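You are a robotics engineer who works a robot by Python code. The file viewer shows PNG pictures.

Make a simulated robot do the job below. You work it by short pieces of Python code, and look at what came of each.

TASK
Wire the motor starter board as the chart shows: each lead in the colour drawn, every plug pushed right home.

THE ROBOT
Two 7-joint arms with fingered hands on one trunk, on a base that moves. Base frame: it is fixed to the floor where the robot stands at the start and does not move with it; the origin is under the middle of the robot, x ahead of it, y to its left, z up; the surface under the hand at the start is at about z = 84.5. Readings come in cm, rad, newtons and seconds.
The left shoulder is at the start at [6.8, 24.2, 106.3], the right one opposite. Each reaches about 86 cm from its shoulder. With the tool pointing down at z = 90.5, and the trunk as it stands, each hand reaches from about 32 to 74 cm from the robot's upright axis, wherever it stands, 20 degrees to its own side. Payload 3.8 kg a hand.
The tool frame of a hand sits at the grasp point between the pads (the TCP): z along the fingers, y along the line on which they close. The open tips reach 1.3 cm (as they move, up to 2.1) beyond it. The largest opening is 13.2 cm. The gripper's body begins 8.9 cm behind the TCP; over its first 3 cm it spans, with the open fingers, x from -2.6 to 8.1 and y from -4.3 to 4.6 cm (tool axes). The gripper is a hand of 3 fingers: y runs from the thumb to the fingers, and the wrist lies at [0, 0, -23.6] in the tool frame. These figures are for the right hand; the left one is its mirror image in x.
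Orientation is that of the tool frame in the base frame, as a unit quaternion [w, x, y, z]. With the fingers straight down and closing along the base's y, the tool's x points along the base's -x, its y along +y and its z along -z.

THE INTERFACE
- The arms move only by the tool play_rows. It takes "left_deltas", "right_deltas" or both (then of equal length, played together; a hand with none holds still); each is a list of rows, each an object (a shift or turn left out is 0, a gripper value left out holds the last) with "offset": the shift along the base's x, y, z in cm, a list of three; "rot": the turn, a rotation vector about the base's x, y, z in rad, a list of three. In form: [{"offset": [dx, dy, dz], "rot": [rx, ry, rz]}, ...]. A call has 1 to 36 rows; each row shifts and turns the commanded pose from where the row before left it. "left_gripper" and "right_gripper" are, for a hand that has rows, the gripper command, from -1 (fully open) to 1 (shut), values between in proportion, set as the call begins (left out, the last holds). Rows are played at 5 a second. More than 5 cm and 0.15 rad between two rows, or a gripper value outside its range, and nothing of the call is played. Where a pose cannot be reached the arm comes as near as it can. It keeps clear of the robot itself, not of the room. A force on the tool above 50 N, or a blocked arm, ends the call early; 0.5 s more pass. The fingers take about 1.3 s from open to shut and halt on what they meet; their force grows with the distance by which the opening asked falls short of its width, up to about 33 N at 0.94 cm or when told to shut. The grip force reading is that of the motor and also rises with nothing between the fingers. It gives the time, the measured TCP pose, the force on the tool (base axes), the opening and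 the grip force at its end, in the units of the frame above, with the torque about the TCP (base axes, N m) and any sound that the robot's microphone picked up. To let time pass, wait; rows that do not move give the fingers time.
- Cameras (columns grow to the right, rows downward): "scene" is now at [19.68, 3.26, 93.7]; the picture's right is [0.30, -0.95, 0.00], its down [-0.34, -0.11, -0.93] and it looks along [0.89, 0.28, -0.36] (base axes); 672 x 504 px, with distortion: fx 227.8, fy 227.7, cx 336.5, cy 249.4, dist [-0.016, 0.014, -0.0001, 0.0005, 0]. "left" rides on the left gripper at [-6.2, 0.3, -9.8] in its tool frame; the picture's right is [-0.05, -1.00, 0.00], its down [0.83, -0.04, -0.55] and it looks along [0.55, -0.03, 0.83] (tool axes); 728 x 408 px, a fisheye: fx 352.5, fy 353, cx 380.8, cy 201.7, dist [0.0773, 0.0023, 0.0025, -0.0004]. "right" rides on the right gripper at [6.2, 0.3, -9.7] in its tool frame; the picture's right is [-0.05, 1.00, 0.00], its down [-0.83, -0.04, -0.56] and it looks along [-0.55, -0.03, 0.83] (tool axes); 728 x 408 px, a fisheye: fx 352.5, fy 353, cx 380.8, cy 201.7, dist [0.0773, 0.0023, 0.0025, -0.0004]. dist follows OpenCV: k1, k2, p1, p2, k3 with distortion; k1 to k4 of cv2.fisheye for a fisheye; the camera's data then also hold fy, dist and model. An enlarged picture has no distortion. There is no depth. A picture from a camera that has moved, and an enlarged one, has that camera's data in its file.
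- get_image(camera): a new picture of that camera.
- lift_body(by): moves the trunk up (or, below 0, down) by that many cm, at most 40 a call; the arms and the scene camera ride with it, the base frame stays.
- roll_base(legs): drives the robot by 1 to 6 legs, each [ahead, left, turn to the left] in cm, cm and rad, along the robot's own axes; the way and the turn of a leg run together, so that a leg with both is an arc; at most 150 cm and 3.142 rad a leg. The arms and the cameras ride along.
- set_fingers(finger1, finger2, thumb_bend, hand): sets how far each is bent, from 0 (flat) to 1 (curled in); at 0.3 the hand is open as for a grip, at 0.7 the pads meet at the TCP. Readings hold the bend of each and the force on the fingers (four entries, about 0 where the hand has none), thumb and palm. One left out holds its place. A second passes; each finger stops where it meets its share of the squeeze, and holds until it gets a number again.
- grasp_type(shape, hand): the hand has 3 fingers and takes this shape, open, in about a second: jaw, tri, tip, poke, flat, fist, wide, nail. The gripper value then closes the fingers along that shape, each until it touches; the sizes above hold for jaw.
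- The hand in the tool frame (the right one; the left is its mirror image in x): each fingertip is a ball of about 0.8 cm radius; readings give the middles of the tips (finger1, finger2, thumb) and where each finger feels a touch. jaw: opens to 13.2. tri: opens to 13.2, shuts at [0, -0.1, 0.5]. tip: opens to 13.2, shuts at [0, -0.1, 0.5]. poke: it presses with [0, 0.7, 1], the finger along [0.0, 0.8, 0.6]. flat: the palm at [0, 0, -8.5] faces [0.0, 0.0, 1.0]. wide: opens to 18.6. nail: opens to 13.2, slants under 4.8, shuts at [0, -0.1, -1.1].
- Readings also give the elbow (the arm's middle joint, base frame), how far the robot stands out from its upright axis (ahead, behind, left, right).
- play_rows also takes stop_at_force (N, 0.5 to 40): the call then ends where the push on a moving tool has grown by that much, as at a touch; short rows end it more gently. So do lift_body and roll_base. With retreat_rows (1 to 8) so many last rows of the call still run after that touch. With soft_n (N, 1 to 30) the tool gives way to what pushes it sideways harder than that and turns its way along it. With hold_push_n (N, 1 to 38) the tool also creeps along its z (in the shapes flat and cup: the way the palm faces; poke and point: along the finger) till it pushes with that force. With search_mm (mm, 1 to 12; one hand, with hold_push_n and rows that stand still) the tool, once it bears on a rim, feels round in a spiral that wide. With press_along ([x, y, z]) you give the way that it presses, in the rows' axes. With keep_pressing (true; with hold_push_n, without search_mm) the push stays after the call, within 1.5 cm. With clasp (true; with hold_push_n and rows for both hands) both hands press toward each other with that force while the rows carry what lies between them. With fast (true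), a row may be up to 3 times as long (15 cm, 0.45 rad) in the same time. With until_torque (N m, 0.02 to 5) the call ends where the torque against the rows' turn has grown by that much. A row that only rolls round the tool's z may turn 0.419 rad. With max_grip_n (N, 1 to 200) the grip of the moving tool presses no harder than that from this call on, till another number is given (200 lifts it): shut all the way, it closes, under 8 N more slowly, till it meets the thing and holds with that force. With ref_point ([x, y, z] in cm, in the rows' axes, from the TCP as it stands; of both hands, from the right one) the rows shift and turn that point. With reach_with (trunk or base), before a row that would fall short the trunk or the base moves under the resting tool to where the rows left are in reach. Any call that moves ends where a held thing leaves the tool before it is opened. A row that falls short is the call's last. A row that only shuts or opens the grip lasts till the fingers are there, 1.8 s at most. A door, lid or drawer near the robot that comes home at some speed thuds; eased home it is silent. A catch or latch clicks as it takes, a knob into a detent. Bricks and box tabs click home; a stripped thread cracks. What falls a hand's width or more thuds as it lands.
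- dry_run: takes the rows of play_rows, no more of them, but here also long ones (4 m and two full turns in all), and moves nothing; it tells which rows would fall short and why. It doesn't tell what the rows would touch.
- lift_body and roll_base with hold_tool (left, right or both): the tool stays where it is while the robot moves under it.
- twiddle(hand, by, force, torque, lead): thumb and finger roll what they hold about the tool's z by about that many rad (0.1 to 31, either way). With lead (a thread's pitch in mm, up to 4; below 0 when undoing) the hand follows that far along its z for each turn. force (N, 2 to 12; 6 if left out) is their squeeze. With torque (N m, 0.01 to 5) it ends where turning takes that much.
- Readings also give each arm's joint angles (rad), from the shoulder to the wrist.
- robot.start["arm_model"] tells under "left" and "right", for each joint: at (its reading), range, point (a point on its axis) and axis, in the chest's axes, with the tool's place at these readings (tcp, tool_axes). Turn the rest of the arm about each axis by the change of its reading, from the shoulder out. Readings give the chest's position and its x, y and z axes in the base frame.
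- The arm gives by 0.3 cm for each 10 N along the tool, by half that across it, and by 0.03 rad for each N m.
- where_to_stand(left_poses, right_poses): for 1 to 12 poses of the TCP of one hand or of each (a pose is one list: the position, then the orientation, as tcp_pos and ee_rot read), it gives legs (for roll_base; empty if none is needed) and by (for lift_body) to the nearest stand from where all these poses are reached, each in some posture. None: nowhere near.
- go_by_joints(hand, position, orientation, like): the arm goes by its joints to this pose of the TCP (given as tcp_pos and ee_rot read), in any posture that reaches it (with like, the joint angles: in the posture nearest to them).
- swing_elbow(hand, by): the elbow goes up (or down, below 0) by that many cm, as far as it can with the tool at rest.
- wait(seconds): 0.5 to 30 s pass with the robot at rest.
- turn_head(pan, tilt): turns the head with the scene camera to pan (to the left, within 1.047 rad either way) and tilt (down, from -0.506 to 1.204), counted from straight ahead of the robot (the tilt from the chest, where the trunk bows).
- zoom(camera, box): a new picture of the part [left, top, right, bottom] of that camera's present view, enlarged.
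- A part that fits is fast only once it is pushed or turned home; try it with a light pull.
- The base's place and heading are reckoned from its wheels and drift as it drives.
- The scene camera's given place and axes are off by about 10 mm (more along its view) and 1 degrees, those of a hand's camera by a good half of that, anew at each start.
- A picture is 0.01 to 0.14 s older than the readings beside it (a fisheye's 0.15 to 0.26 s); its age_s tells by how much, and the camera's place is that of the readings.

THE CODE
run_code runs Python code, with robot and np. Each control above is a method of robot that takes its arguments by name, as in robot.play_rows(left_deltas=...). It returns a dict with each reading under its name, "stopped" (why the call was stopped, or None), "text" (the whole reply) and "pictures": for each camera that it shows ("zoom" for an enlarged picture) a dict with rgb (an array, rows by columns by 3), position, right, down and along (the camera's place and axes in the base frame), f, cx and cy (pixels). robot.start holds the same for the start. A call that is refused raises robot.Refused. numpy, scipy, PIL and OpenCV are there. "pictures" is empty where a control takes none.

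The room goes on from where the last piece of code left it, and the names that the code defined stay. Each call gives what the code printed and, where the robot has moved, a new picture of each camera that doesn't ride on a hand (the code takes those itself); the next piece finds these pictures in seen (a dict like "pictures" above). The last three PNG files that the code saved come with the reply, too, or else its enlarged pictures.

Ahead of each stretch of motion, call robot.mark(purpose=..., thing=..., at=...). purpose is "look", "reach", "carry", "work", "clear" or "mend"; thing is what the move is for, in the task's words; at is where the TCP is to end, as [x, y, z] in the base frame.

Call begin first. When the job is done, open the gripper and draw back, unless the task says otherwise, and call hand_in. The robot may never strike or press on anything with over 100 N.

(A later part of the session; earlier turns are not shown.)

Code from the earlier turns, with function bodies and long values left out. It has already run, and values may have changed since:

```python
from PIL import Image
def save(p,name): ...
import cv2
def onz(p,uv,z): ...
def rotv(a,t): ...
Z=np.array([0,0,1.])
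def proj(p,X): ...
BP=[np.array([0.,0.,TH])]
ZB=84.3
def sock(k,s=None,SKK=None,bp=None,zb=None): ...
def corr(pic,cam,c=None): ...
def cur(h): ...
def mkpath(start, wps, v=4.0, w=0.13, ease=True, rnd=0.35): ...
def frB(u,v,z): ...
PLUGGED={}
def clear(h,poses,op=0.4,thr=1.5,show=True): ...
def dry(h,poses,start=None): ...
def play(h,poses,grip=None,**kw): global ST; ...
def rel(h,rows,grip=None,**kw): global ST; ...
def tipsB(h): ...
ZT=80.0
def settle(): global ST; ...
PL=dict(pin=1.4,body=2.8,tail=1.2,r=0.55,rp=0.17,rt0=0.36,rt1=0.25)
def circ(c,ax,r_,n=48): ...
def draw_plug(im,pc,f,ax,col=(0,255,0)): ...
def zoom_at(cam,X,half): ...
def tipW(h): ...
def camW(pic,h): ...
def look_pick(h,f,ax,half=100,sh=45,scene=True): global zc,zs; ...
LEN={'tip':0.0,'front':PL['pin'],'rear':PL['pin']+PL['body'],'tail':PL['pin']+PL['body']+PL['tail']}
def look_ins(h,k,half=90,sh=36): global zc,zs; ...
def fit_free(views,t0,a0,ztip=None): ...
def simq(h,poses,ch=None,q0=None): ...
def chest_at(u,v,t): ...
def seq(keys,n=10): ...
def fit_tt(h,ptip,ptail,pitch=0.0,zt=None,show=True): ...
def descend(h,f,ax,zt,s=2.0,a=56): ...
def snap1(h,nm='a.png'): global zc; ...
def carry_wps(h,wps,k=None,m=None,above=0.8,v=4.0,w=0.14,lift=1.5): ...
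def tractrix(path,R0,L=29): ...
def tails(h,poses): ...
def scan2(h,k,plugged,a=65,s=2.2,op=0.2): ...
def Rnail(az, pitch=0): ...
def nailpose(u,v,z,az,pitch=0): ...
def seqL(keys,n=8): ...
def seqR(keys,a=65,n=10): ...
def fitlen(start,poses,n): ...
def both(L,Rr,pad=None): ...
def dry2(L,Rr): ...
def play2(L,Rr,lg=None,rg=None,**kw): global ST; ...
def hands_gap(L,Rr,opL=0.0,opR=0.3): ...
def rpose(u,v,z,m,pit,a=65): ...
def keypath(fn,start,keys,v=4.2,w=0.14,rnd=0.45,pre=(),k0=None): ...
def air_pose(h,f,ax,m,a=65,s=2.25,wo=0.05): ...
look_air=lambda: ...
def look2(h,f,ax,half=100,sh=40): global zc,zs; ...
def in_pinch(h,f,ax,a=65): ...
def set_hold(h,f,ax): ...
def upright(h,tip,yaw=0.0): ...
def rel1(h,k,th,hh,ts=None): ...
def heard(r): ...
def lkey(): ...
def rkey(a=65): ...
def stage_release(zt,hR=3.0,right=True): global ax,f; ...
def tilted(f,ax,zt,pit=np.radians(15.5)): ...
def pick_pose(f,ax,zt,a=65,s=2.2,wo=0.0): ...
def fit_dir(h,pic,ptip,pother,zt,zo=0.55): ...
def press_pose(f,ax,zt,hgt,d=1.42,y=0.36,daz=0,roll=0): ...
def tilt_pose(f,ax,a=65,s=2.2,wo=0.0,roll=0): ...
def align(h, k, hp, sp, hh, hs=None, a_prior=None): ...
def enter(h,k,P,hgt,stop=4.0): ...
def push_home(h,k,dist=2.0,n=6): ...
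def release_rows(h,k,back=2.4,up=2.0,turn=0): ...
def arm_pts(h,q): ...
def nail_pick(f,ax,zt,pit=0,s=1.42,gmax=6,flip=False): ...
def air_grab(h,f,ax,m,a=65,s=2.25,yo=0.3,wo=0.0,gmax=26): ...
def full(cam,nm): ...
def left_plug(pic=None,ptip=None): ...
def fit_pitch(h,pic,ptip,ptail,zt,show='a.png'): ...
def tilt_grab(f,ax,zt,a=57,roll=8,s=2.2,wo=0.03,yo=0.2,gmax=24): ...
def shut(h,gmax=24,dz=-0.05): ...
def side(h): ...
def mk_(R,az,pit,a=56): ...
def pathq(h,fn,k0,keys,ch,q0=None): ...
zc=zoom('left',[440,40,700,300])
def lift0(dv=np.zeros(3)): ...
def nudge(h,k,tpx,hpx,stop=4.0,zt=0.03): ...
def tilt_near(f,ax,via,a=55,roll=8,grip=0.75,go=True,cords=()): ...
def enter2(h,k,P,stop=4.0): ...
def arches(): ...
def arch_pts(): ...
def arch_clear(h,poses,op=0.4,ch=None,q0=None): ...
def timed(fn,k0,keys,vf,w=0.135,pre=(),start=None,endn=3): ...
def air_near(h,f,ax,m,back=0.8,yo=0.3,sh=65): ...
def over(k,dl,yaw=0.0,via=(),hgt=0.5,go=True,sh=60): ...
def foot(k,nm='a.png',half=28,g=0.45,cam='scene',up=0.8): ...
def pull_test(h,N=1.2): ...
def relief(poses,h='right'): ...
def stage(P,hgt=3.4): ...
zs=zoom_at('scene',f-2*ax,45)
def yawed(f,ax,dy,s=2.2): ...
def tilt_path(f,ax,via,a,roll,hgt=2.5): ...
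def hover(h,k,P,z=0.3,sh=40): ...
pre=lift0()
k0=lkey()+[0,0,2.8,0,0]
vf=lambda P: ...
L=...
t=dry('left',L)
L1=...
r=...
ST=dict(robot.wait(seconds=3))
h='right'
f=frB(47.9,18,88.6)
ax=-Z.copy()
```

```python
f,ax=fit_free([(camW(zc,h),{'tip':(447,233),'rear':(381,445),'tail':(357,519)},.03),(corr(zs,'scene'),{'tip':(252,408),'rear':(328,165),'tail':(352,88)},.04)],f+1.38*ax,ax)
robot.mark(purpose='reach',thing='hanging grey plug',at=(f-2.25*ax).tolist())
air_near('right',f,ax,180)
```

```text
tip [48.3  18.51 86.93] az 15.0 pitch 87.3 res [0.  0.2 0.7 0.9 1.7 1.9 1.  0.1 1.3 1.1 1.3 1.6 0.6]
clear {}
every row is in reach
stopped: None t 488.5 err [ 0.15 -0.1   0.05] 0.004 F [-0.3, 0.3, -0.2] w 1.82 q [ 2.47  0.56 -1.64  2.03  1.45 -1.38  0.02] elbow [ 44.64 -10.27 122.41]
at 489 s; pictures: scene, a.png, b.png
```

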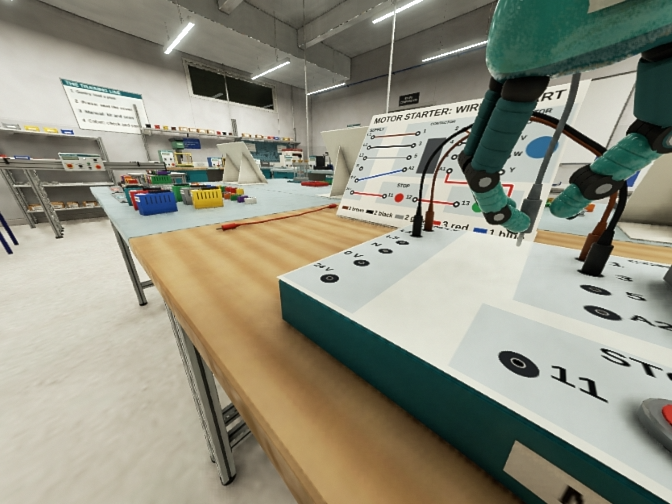

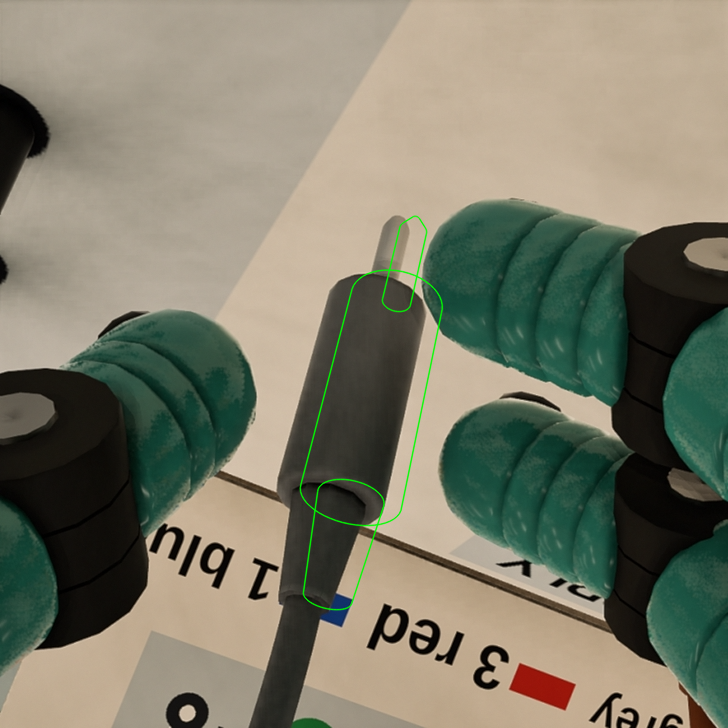

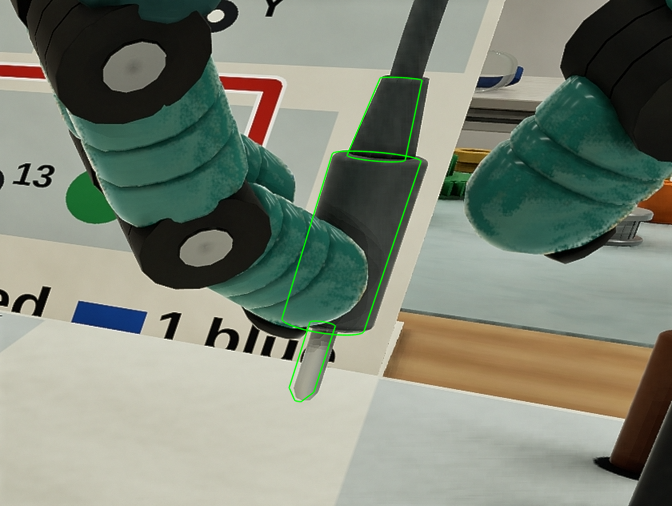

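```python
f,ax=fit_free([(camW(zc,h),{'tip':(398,218),'rear':(329,502),'tail':(304,598)},.03),(corr(zs,'scene'),{'tip':(304,401),'rear':(383,156),'tail':(406,78)},.04)],f+1.38*ax,ax)
air_grab(h,f,ax,180); settle(); print(ST['right_finger forces']); look2(h,f,ax,100,65)
```

```text
tip [48.49 18.39 86.88] az 42.7 pitch 89.5 res [-0.   1.4  1.   0.8  0.4  0.9  1.6  1.4  0.3  0.3  1.1  1.1  1.3]
shift [ 0.95  0.34 -0.07]
stopped: None t 489.9 err [-0.18  0.14 -0.13] 0.002 F [-0.4, 0.4, 1.0] w 1.82 q [ 2.45  0.56 -1.63  1.98  1.48 -1.37 -0.04] elbow [ 44.96 -10.56 122.14]
front in pinch (p,n,w) [2.18 0.08 0.  ] axis [ 1.  0. -0.]
stopped: None t 491.0 posB [47.84 18.01 90.61] F [-0.4, -0.5, 0.2] w 0.24 ff 25.8 fF [0.0, 11.2, 0.1, 0.0, 14.4, 0.0]
[[1.24, -0.12, 0.06], [-1.19, 1.07, 0.58], [-0.03, -0.63, 0.18]] span 2.1 [0.1, 15.8, 0.1, 0.0, 22.6, 0.0]
[0.0, 15.8, 0.0, 0.0, 22.5, 0.0]
at 492 s; pictures: scene, a.png, b.png
```

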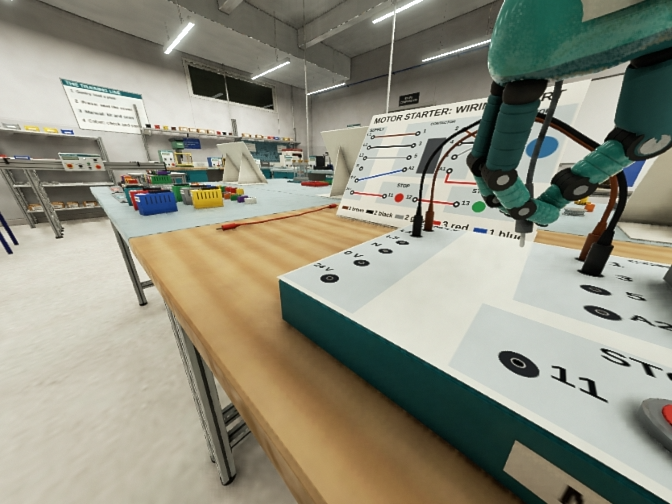

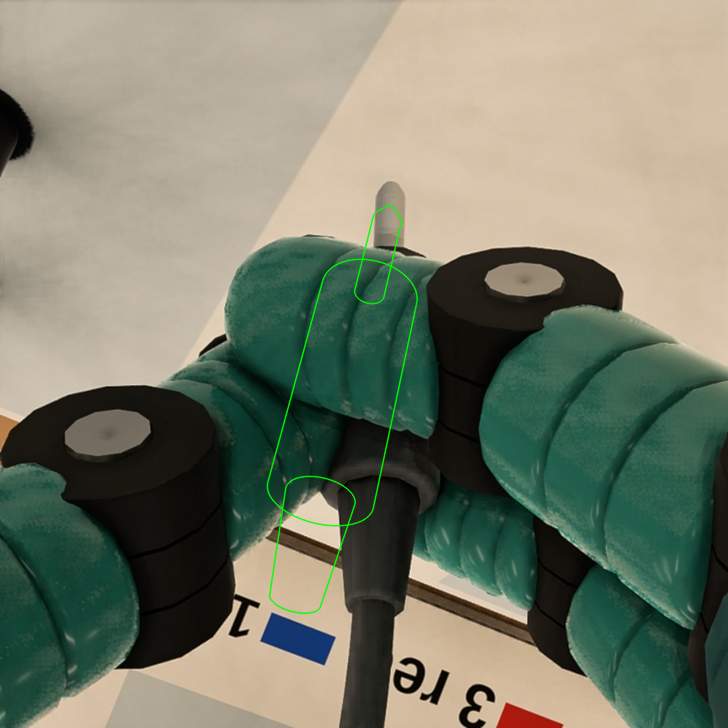

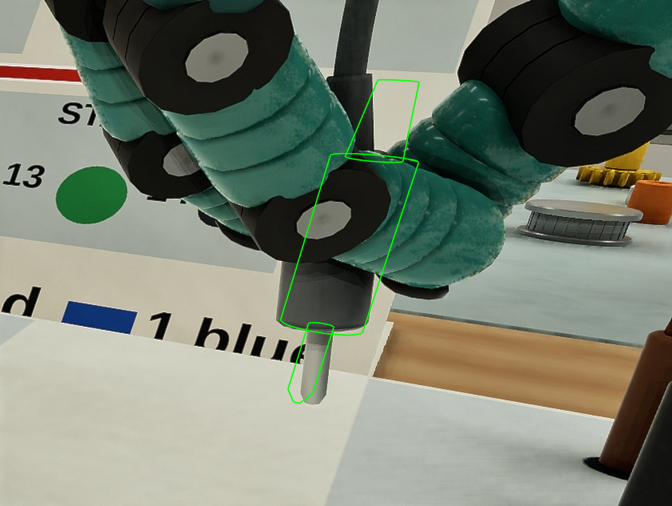

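```python
f,ax=fit_free([(camW(zc,h),{'tip':(391,184),'rear':(381,495),'tail':(375,604)},.03),(corr(zs,'scene'),{'tip':(312,403),'front':(321,320),'tail':(350,75)},.04)],f+1.38*ax,ax)
set_hold(h,f,ax); side(h)
over('5',np.array([0.5,-2.5,-6.3,0,0]),hgt=0.6)
```

```text
tip [47.98 18.18 87.05] az -72.6 pitch 81.6 res [ 0.  -0.4  0.1 -0.3 -0.4  0.4  0.6 -0.3 -0.3 -0.1  1.5  0.1 -0.9]
front in pinch (p,n,w) [2.02 0.06 0.59] axis [ 0.99 -0.14 -0.04]
tips dist,s [(1.58, 1.57), (1.14, 2.01), (1.25, 2.01)] tool ax [0.4  0.06 0.91]
offset toward pocket 0.58
hands gap (6.2, 'palm', 'wrist', 6)
clear {'board': (0.4, 'f1', 7), 'contactor': (0.85, 'thumb', 7)}
right arch hand (2.6, 'f2', 5, 'arch3') arm (11.7, 7, 'arch1')
every row is in reach
stopped: None t 493.8
  left err [ 0.11 -0.03 -0.15] w 0.6 fF [1.8, 2.9, 0.1, 0.1, 5.0, 0.0] q [ 2.62  1.02 -1.26  2.16 -1.79  1.66  0.05]
  right err [ 0.09 -0.07  0.27] w 0.21 fF [0.1, 16.6, 0.0, 0.0, 22.6, 0.1] q [ 2.35  0.83 -1.66  2.18  1.35 -1.23 -0.04]
tip px [341.72 356.36] tail px [326.97 815.05] socket px [354.76 299.67]
tip px [327.41 305.16] tail px [504.21 -80.13] socket px [290.15 358.83]
at 494 s; pictures: scene, a.png, b.png
```

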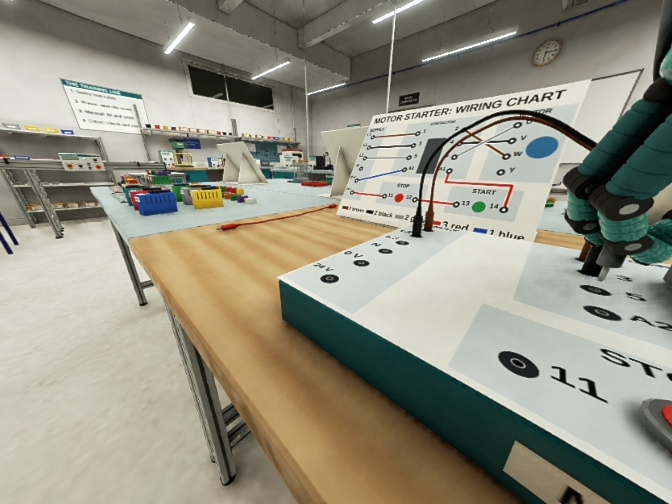

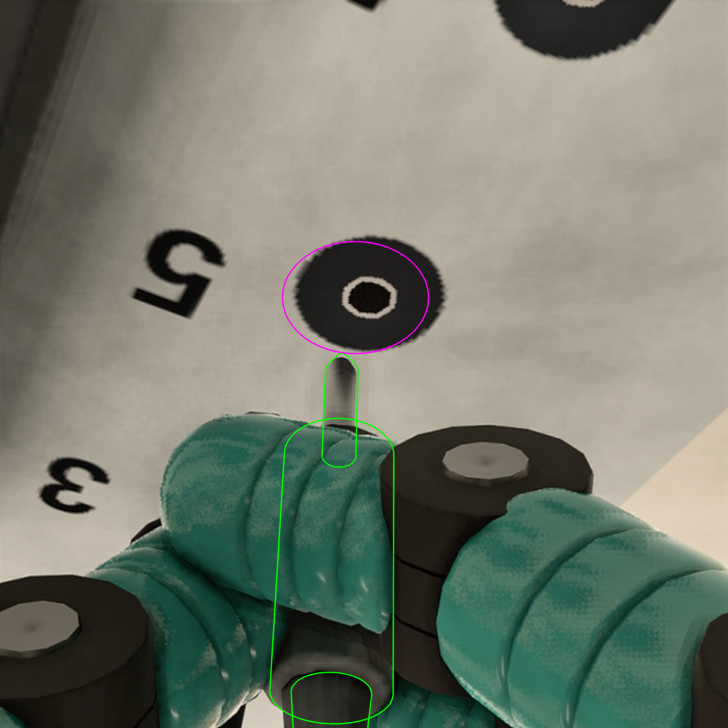

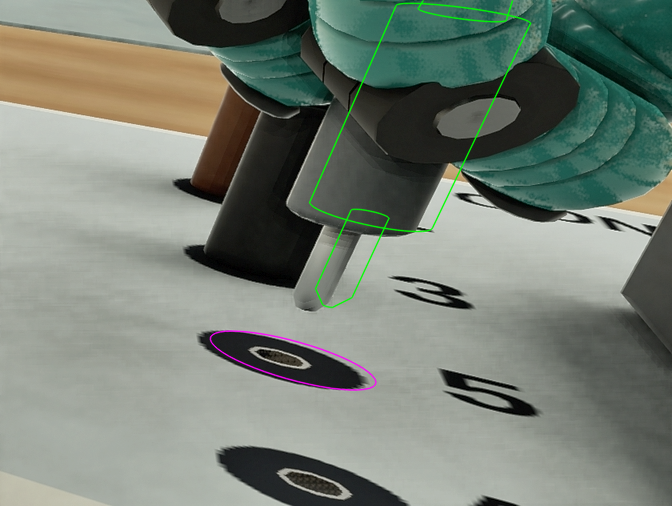

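```python
k='5'; P,hg=align(h,k,{'tip':(341,357),'rear':(333,698)},{'tip':(306,310),'front':(350,214)},(369,298),(279,358))
robot.mark(purpose='work',thing='grey plug into socket 5',at=(P[0]-1.4*Z).tolist())
hover(h,k,P,sh=60)
```

```text
hole-tip [-0.34  0.11 -0.69] axis [-0.02 -0.01 -1.  ] tilt 1.5 res [ 1.2  1.  -0.2 -0.8  1.1 -0.4 -0.7  1.5]
stopped: None t 495.2 err [-0.03  0.17  0.08] 0.005 F [0.4, 0.1, 0.2] w 0.21 q [ 2.35  0.82 -1.67  2.22  1.3  -1.23  0.02] elbow [ 45.32 -19.26 120.24]
tip px [352.37 355.62] tail px [335.34 809.34] socket px [319.95 326.02]
tip px [326.59 307.29] tail px [498.89 -65.1 ] socket px [352.06 336.15]
at 496 s; pictures: scene, a.png, b.png
```

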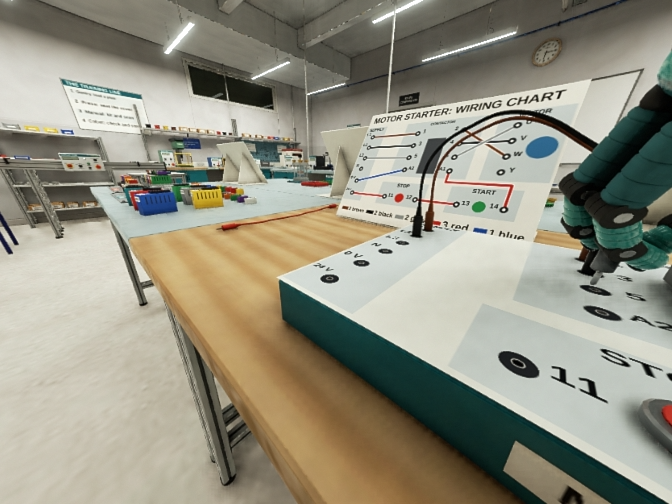

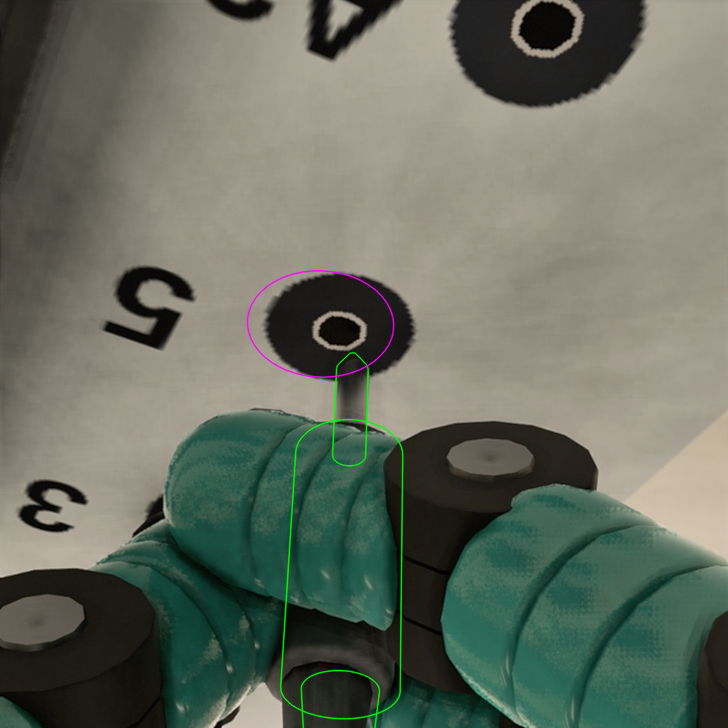

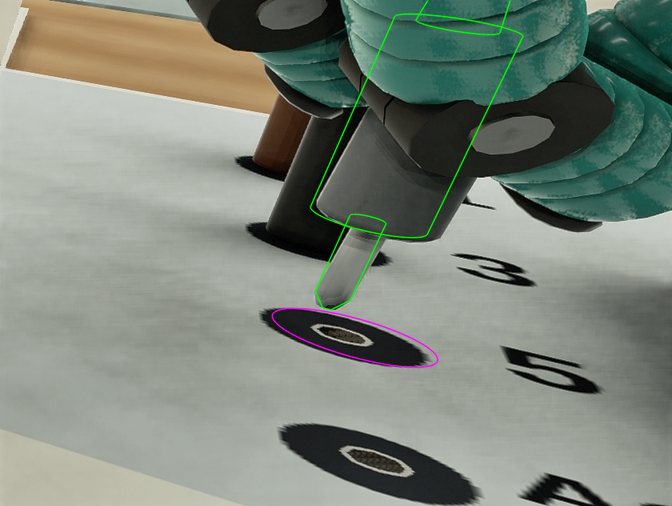

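```python
P,hg=align(h,k,{'tip':(353,354),'rear':(326,688)},{'tip':(328,309),'front':(378,218)},(339,331),(341,336))
dep=enter2(h,k,P); look_ins(h,k,90,60)
```

```text
hole-tip [ 0.03 -0.21 -0.34] axis [-0.01  0.04 -1.  ] tilt 2.5 res [ 1.2  1.8  0.1  0.2  0.9  0.7 -0.5  1.6]
stopped: stopped in row 5 (right hand): the force on the tool changed by as much as was asked; the commanded pose now lies on the row's line, as far along as the tool got t 497.2 posB [48.73 12.1  88.03] F [0.4, -0.8, 1.3] w 0.02 ff 17.1 fF [0.1, 12.1, 0.0, 0.1, 15.2, 0.0]
depth 0.17
tip px [356.17 358.73] tail px [315.59 807.04] socket px [359.27 367.49]
tip px [326.55 305.88] tail px [525.19 -57.44] socket px [330.37 296.69]
at 497 s; pictures: scene, a.png, b.png
```

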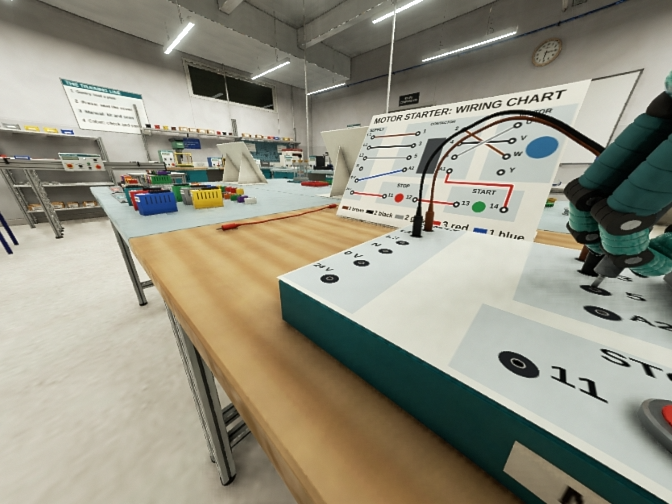

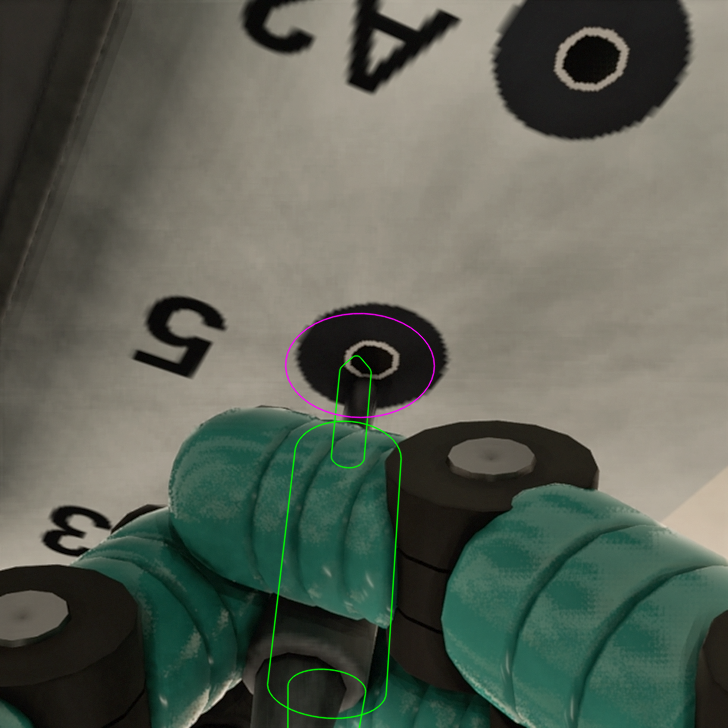

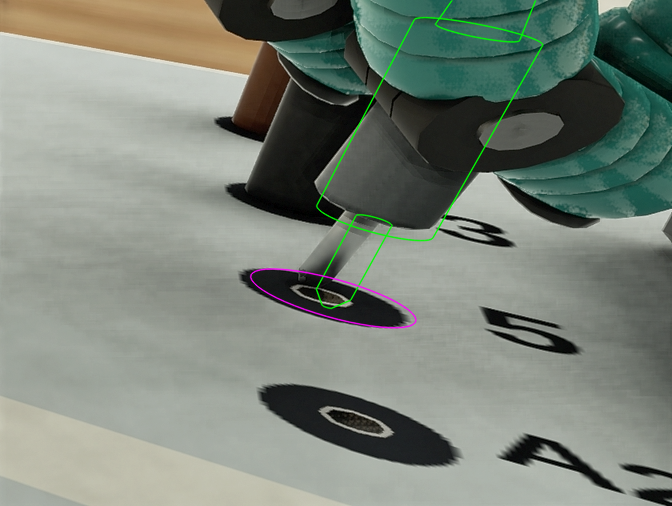

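```python
settle(); print(ST['right_fingertips'],ST['right_finger forces'],ST['right_mean force'])
t,a_=tipW(h); zc=zoom_at(h,t+2*Z,100); zs=zoom_at('scene',t+1.5*Z,70)
for z_,nm in ((zc,'a.png'),(zs,'b.png')): Image.fromarray((255*(z_['rgb']/255.)**0.55).astype(np.uint8)).save(nm)
Pl=full('left','c.png')
```

```text
[[1.21, 0.07, 0.19], [-1.2, 1.01, 0.5], [0.01, -0.87, 0.47]] [0.1, 9.9, 0.0, 0.1, 11.1, 0.0] [0.27, -0.29, 1.66]
at 498 s; pictures: scene, a.png, b.png, c.png
```

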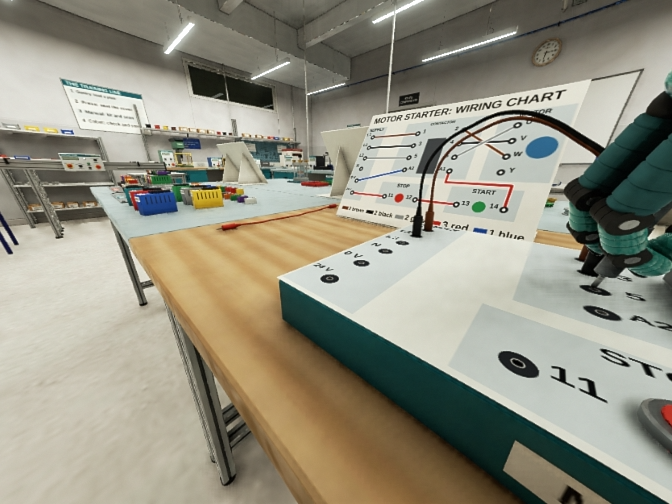

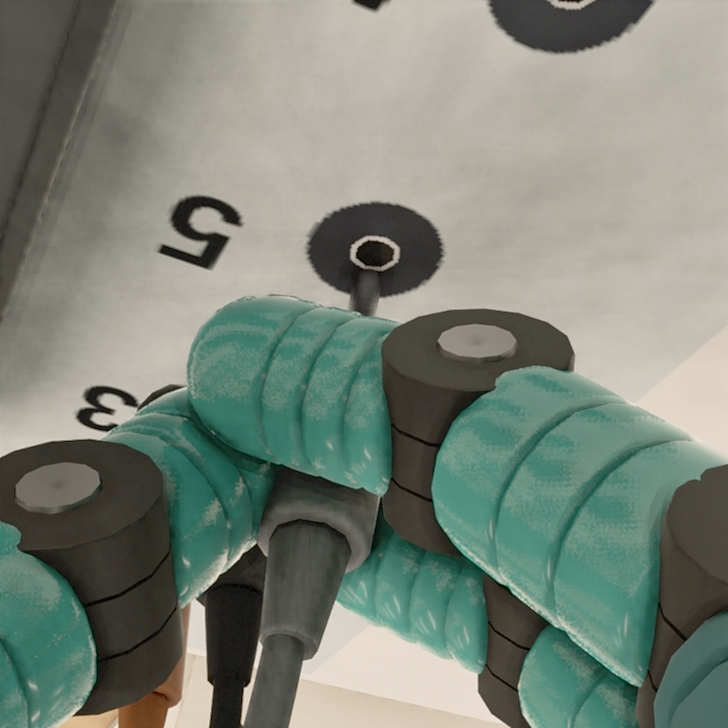

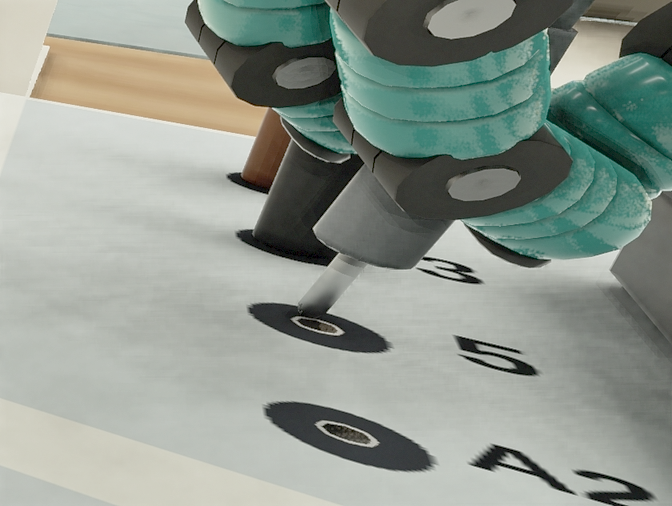

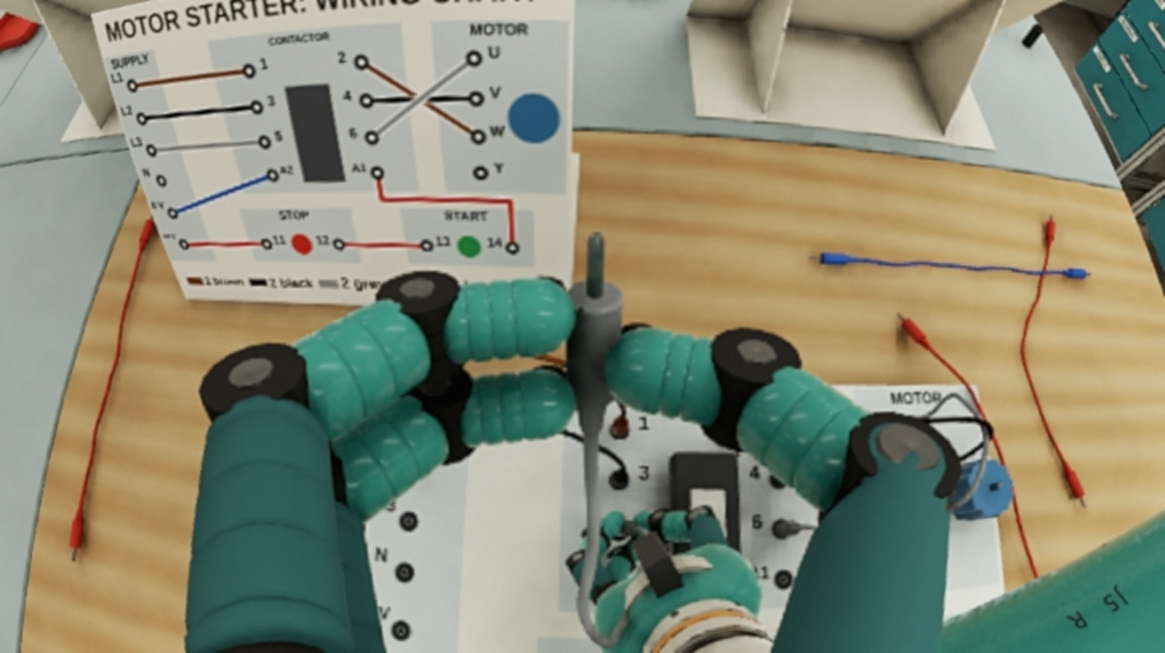

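```python
f,ax=fit_free([(camW(zc,h),{'tip':(370,273),'rear':(313,530),'tail':(288,645)},.03),(corr(zs,'scene'),{'tip':(311,313),'front':(362,242)},.04)],*tipW(h),ztip=ZB+0.03)
set_hold(h,f,ax); side(h)
P,hg=align(h,k,{'tip':(370,273),'rear':(313,530),'tail':(288,645)},{'tip':(311,313),'front':(362,242)},(375,253),(317,326))
p,R=cur(h); T=(P[0]+0.35*Z,P[1]); poses=[(p+0.4*Z,R)]+mkpath((p+0.4*Z,R),[T],v=0.6,w=0.06); clear(h,poses+[(P[0]-1.6*Z,P[1])],-0.3); arch_clear(h,poses,-0.3); hands_gap([cur('left')]*len(poses),poses); print(dry(h,poses)[:100])
```

```text
tip [49.16 13.21 84.58] az 61.2 pitch 77.6 res [ 0.   1.1  2.9  0.2  3.9  0.9 -1.2 -1.7  0.6  2.7  4.4  0.6]
front in pinch (p,n,w) [2.03 0.23 0.32] axis [ 0.99  0.04 -0.12]
tips dist,s [(1.44, 1.74), (1.19, 1.89), (1.3, 1.96)] tool ax [0.26 0.19 0.95]
offset toward pocket 0.55
hole-tip [-0.28 -0.09 -0.09] axis [ 0.1   0.18 -0.98] tilt 11.6 res [ 0.3  0.9  0.   2.1  0.6 -0.6 -0.7  0.3  1.7  2.2]
clear {'board': (0.32, 'f1', 6), 'contactor': (1.44, 'thumb', 6)}
right arch hand (2.9, 'f2', 1, 'arch3') arm (11.8, 5, 'arch3')
hands gap (4.5, 'palm', 'wrist', 5)
every row is in reach
right fingertips at the last pose, as now bent (base frame): [[43.0, 24.9, 87.
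at 498 s; pictures: scene
```

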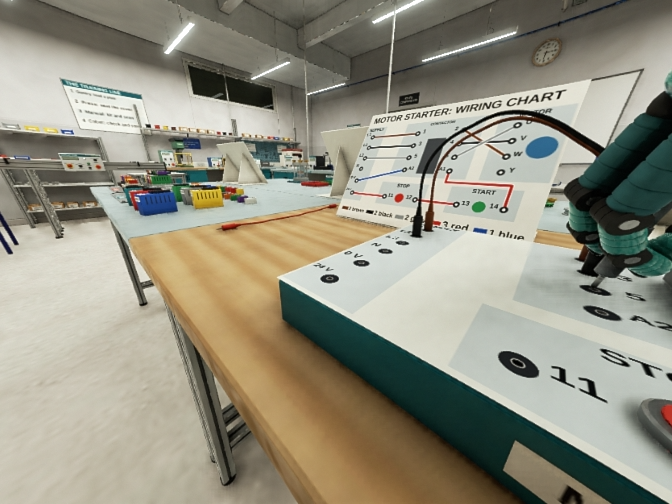

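```python
robot.mark(purpose='mend',thing='grey plug into socket 5',at=(P[0]-1.4*Z).tolist())
play(h,poses); settle(); print(ST['right_fingertips'],ST['right_finger forces'])
def look_ins(h,k,half=100,sh=60,g=0.6):
    global zc,zs
    t,ax=tipW(h); f=t-PL['pin']*ax
    zc=zoom_at(h,t+1.8*Z,half); zs=zoom_at('scene',t+1.2*Z,sh)
    for pic,pc,nm in ((zc,camW(zc,h),'a.png'),(zs,corr(zs,'scene'),'b.png')):
        im=(255*(pic['rgb']/255.)**g).astype(np.uint8); im=draw_plug(im,pc,f,ax); cv2.polylines(im,[np.int32(proj(pc,circ(sock(k),Z,0.8))*16)],True,(255,0,255),1,cv2.LINE_AA,4)
        Image.fromarray(im).save(nm); print('tip,front,rear,tail px',np.round(proj(pc,[t-LEN[n]*ax for n in ('tip','front','rear','tail')])).tolist(),'socket px',np.round(proj(pc,sock(k))[0]))
look_ins(h,k)
```

```text
stopped: None t 499.2 err [-0.23  0.05 -0.06] 0.001 F [-0.5, 0.0, 0.1] w 0.06 q [ 2.38  0.71 -1.66  2.04  1.53 -1.34 -0.16] elbow [ 45.8  -16.02 120.3 ]
[[1.21, 0.07, 0.19], [-1.2, 1.01, 0.5], [0.01, -0.87, 0.47]] [0.0, 8.8, 0.0, 0.0, 9.9, 0.1]
tip,front,rear,tail px [[382.0, 286.0], [365.0, 363.0], [324.0, 552.0], [303.0, 652.0]] socket px [360. 288.]
tip,front,rear,tail px [[312.0, 331.0], [354.0, 241.0], [445.0, 45.0], [488.0, -47.0]] socket px [316. 342.]
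at 500 s; pictures: scene, a.png, b.png
```

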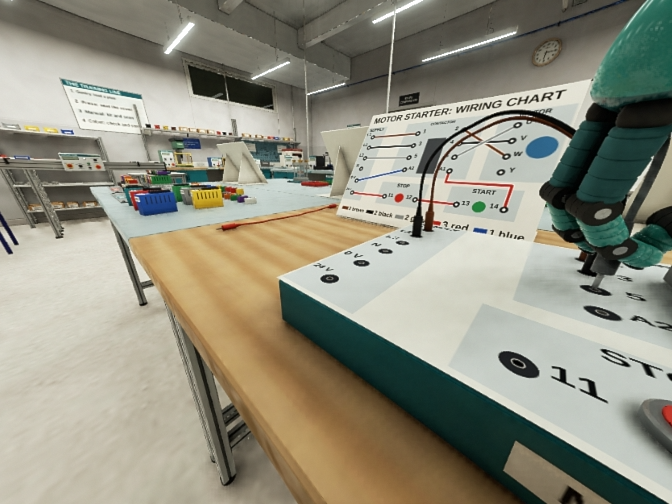

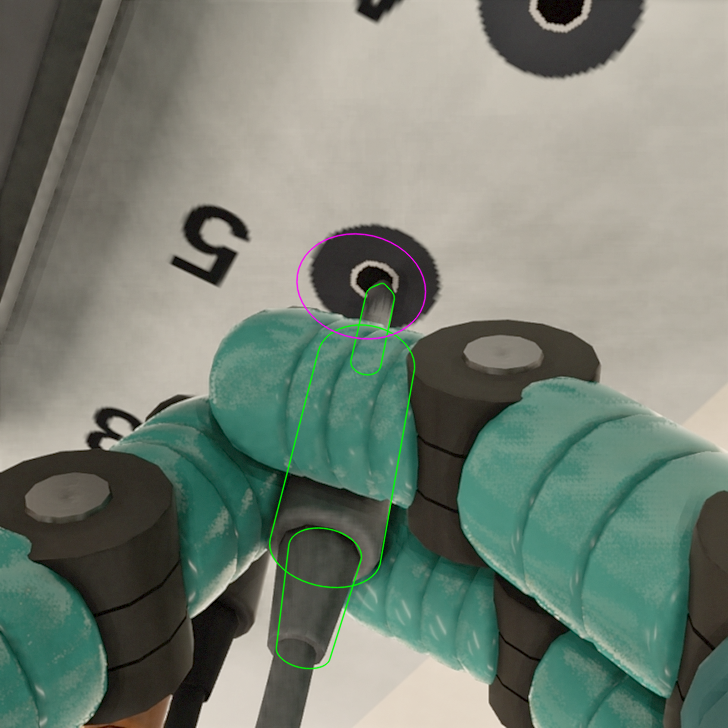

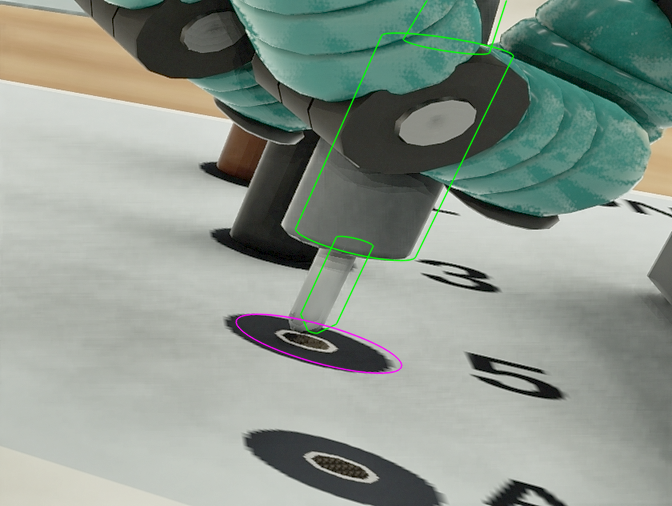

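```python
P,hg=align(h,k,{'tip':(381,284),'rear':(320,542),'tail':(296,652)},{'tip':(303,331),'front':(346,240)},(374,279),(306,341))
dep=enter2(h,k,P); settle(); look_ins(h,k); print(ST['right_fingertips'],ST['right_finger forces'])
```

```text
hole-tip [ 0.11 -0.08 -0.18] axis [-0.01  0.01 -1.  ] tilt 0.9 res [ 0.5  0.3  0.   1.1  0.1 -0.9  0.4 -0.2 -0.   0.7]
stopped: stopped in row 6 (right hand): the force on the tool changed by as much as was asked; the commanded pose now lies on the row's line, as far along as the tool got t 501.5 posB [48.88 12.72 87.75] F [0.6, -0.5, -0.1] w 0.0 ff 20.1 fF [0.0, 11.1, 0.1, 0.0, 17.3, 0.0]
depth 0.45
tip,front,rear,tail px [[375.0, 285.0], [357.0, 361.0], [313.0, 548.0], [289.0, 647.0]] socket px [355. 304.]
tip,front,rear,tail px [[317.0, 331.0], [358.0, 245.0], [449.0, 57.0], [491.0, -31.0]] socket px [347. 308.]
[[1.26, 0.03, 0.2], [-1.24, 1.07, 0.6], [0.0, -0.7, 0.34]] [0.0, 7.3, 0.1, 0.0, 10.5, 0.0]
at 502 s; pictures: scene, a.png, b.png
```

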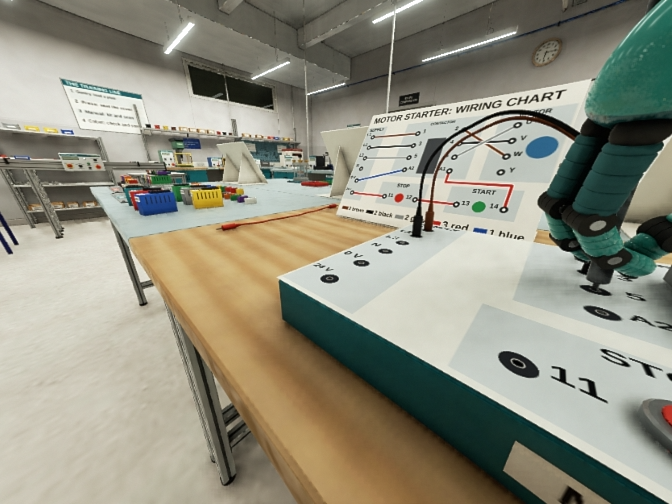

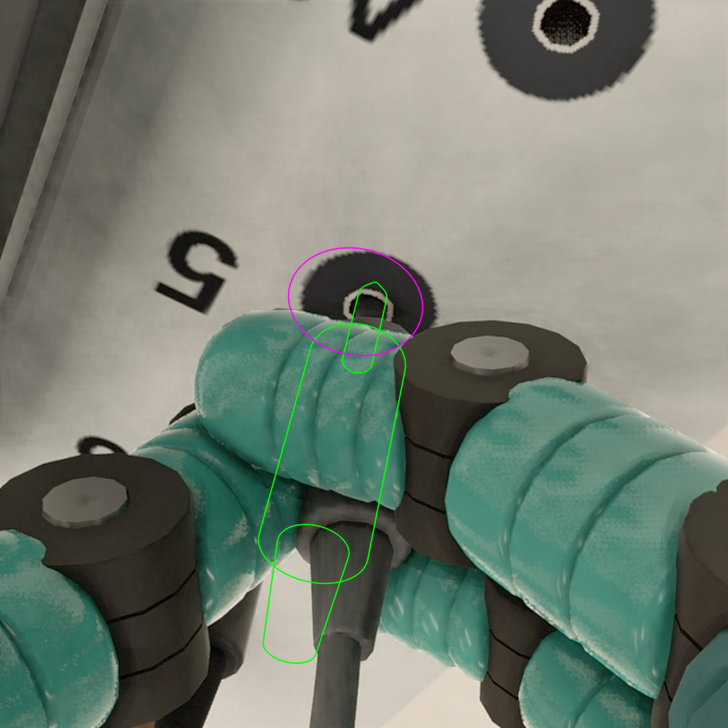

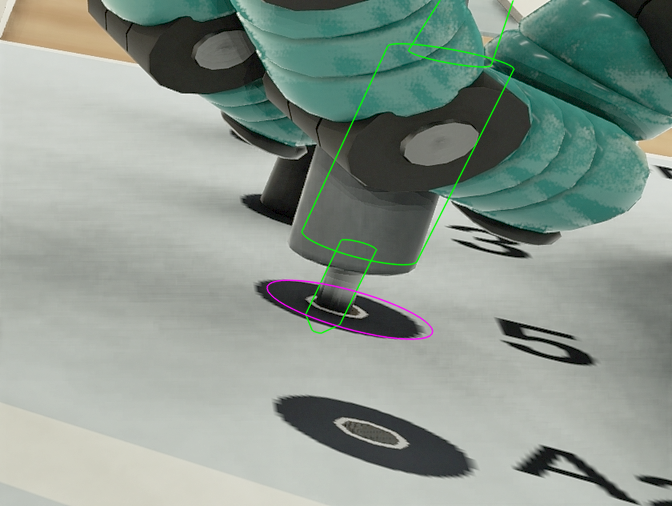

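```python
def lean(h,hole_px,tail_px,hgt):
    pc=camW(zc,h); a=onz(pc,[hole_px],ZB)[0]; b=onz(pc,[tail_px],ZB+hgt)[0]; d=b-a; print('tail offset (u,v)',(rotv(Z,-BP[-1][2])@d)[:2]); return d*[1,1,0]
d=lean(h,(368,305),(338,647),5.36-0.55)
def push_home(h,k,dist=2.0,n=6,sh=np.zeros(3),stop=20):
    z0=cur(h)[0][2]; rows=[-dist/n*Z+(sh/2 if i<2 else 0) for i in range(n)]; r=rel(h,rows,stop_at_force=stop,max_grip_n=32); hd=heard(r); print(hd,'down',round(z0-cur(h)[0][2],2),ST[h+'_fingertips'],tipsB(h)[:,2]-ZB); return bool(hd)
sh=-0.5*d; sh*=min(1,0.25/np.linalg.norm(sh)); ok=push_home(h,k,2.0,sh=sh); settle(); z=foot(k,'b.png',34); zc=zoom_at(h,sock(k)+2*Z,100); save(zc,'a.png')
```

```text
tail offset (u,v) [-0.06  0.39]
stopped: None t 503.6 posB [49.07 12.41 86.49] F [4.5, -4.3, 13.9] w 0.0 ff 31.7 fF [0.0, 17.0, 0.0, 0.1, 31.1, 0.0]
['heard: snap'] down 1.28 [[1.19, -0.36, 0.18], [-1.2, 0.22, 0.3], [-0.02, -0.44, 0.05]] [1.56 2.   2.03]
at 504 s; pictures: scene, b.png, a.png
```

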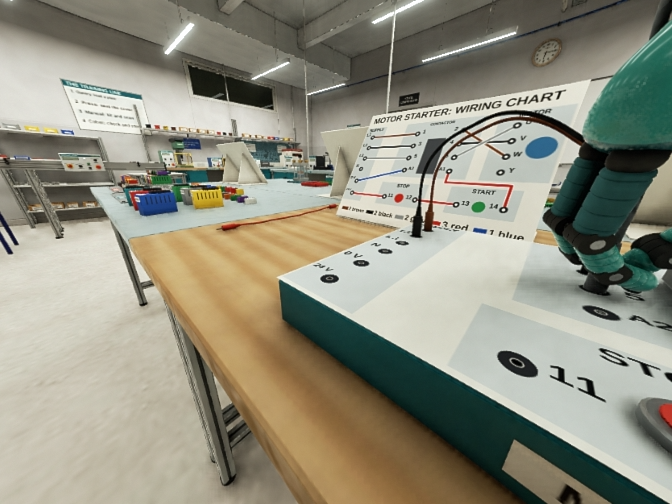

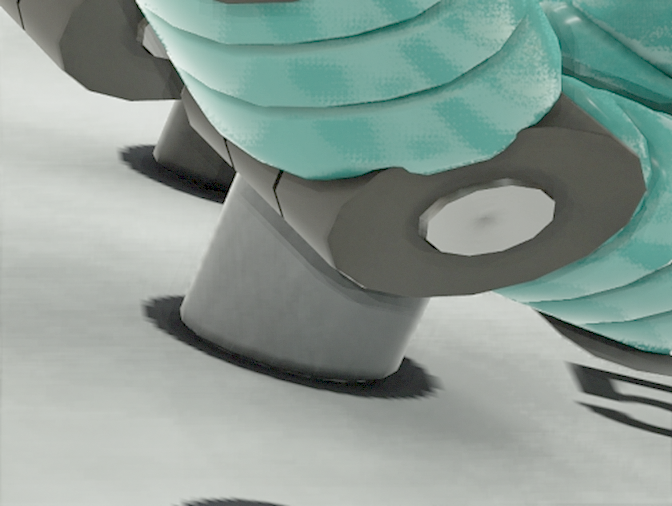

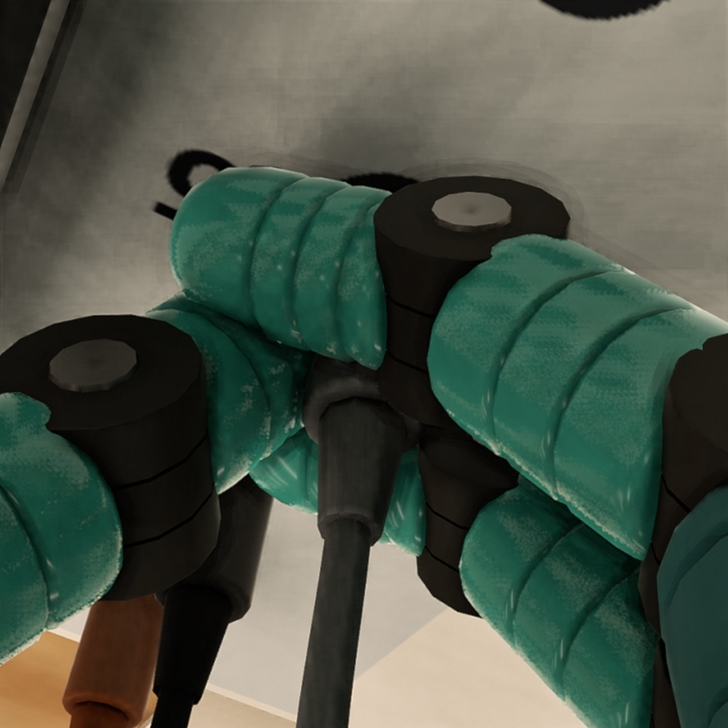

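```python
def pull_test(h,N=1.2):
    z0=cur(h)[0][2]; F=np.array(ST[h+'_ft_force']); d=((F[2]+N)/17.0+0.12 if F[2]>8 else (F[2]+N)/24.0+0.03)*Z+F*[1,1,0]/40
    r=rel(h,[0.6*d,0.4*d,np.zeros(3),np.zeros(3)]); F=float(r[h+'_mean force'][2]); print('mean',r[h+'_mean force'],'rose',round(cur(h)[0][2]-z0,2),heard(r)); return F
robot.mark(purpose='work',thing='light pull on the grey plug in 5',at=(cur(h)[0]+0.3*Z).tolist())
pull_test(h); z=foot(k,'b.png',34); release_rows(h,k);
```

```text
stopped: None t 505.0 posB [49.1  12.3  86.64] F [2.3, -1.4, -0.2] w 0.0 ff 31.6 fF [0.0, 15.5, 0.1, 0.1, 25.4, 0.0]
mean [2.98, 0.36, -0.16] rose 0.14 []
plug in tool [-0.2   0.7   0.19]
at 505 s; pictures: scene, b.png
```

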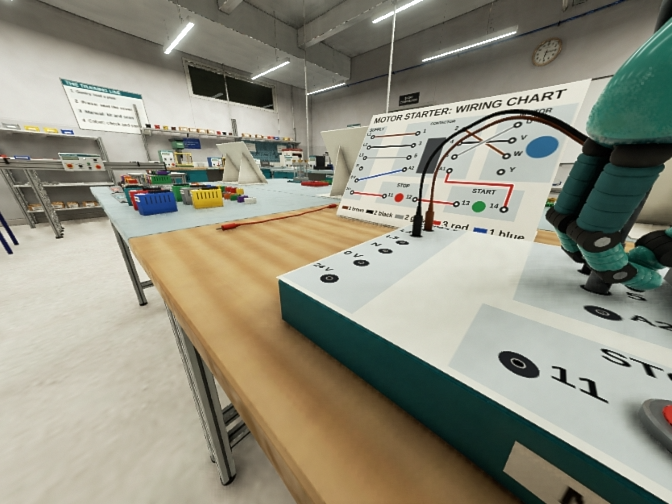

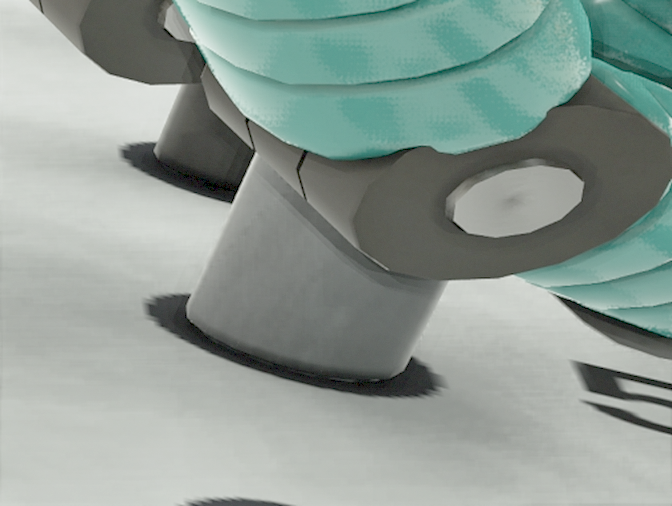

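```python
r=rel(h,[0.13*Z,np.zeros(3),np.zeros(3)]); print(r['right_mean force'],heard(r))
PLUGGED['5']='grey'; pre=release_rows(h,'5'); k0=rkey(); print(k0,lkey())
L=keypath(nailpose,cur('left'),[(50.5,18.5,114.5,8,50),(48.5,26.5,110.5,30,34),(46.5,34.5,102,58,10),(44.8,38.6,92,84,-12),(44.5,39.4,85.5,93,-24),(44.5,39.6,82.4,93,-28)],k0=lkey(),v=3.6)
R1=keypath(rpose,pre[-1],[(43,13.5,92,k0[3],88),(41,18,99,k0[3]-18,76)]); Rr=relief([cur(h)]+pre+fitlen(pre[-1],R1,len(L)-5))
hands_gap(L,Rr); arch_clear('left',L,0); clear('right',Rr,0.3); top=sock('5')+3.98*Z; print([float(round(np.linalg.norm(p+R@np.array([2.56,0,-0.9])-top),1)) for p,R in L])
if not heard(r) and dry2(L,Rr):
    robot.mark(purpose='carry',thing='free plug of the grey lead, to be regripped',at=L[-1][0].tolist())
    r=play2(L,Rr,rg=0.73); print(heard(r)); settle(); f,ax=left_plug(); look_pick('left',f,ax,110,scene=False); zs=zoom_at('scene',f-2*ax,45); Image.fromarray(draw_plug(zs['rgb'].copy(),corr(zs,'scene'),f,ax)).save('b.png'); z=foot('5','c.png',36,up=1.2); print(tipsB('left'))
```

```text
stopped: None t 505.7 posB [49.13 12.28 86.68] F [2.1, -0.1, -4.1] w 0.0 ff 31.8 fF [0.0, 14.9, 0.0, 0.0, 0.0, 0.1]
[2.14, -0.53, -3.0] []
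plug in tool [-0.17  0.73  0.17]
[ 49.76  12.56  86.43 179.53  83.62] [ 51.71  15.59 117.86  -0.52  55.85]
hands gap (3.7, 'thumb', 'wrist', 1)
left arch hand (7.5, 'thumb', 11, 'arch3') arm (19.1, 14, 'arch3')
clear {'board': (0.4, 'f1', 1), 'contactor': (0.95, 'thumb', 0), 'plug5': (0.01, 'f2', 0)}
[26.4, 24.8, 24.4, 24.2, 24.1, 23.9, 23.6, 23.5, 23.4, 23.4, 23.4, 23.3, 23.4, 23.7, 24.0, 24.4, 25.0, 25.3]
every row is in reach
stopped: None t 510.2
  left err [ 0.08 -0.1  -0.07] w 0.55 fF [1.8, 2.8, 0.0, 0.0, 4.8, 0.0] q [ 1.72  1.75 -1.53  2.05 -1.03  0.93  0.42]
  right err [-0.25  0.05  0.34] w 1.76 fF [0.0, 0.1, 0.1, 0.1, 0.1, 0.0] q [ 2.56  0.58 -1.42  1.87  1.94 -1.53  0.13]
[]
hand px tip,rear,tail [377.27 153.24 366.37 485.74 363.92 560.42]
[[43.41 40.72 82.25]
 [43.62 38.54 83.36]
 [45.85 39.83 82.86]]
at 511 s; pictures: scene, a.png, b.png, c.png
```

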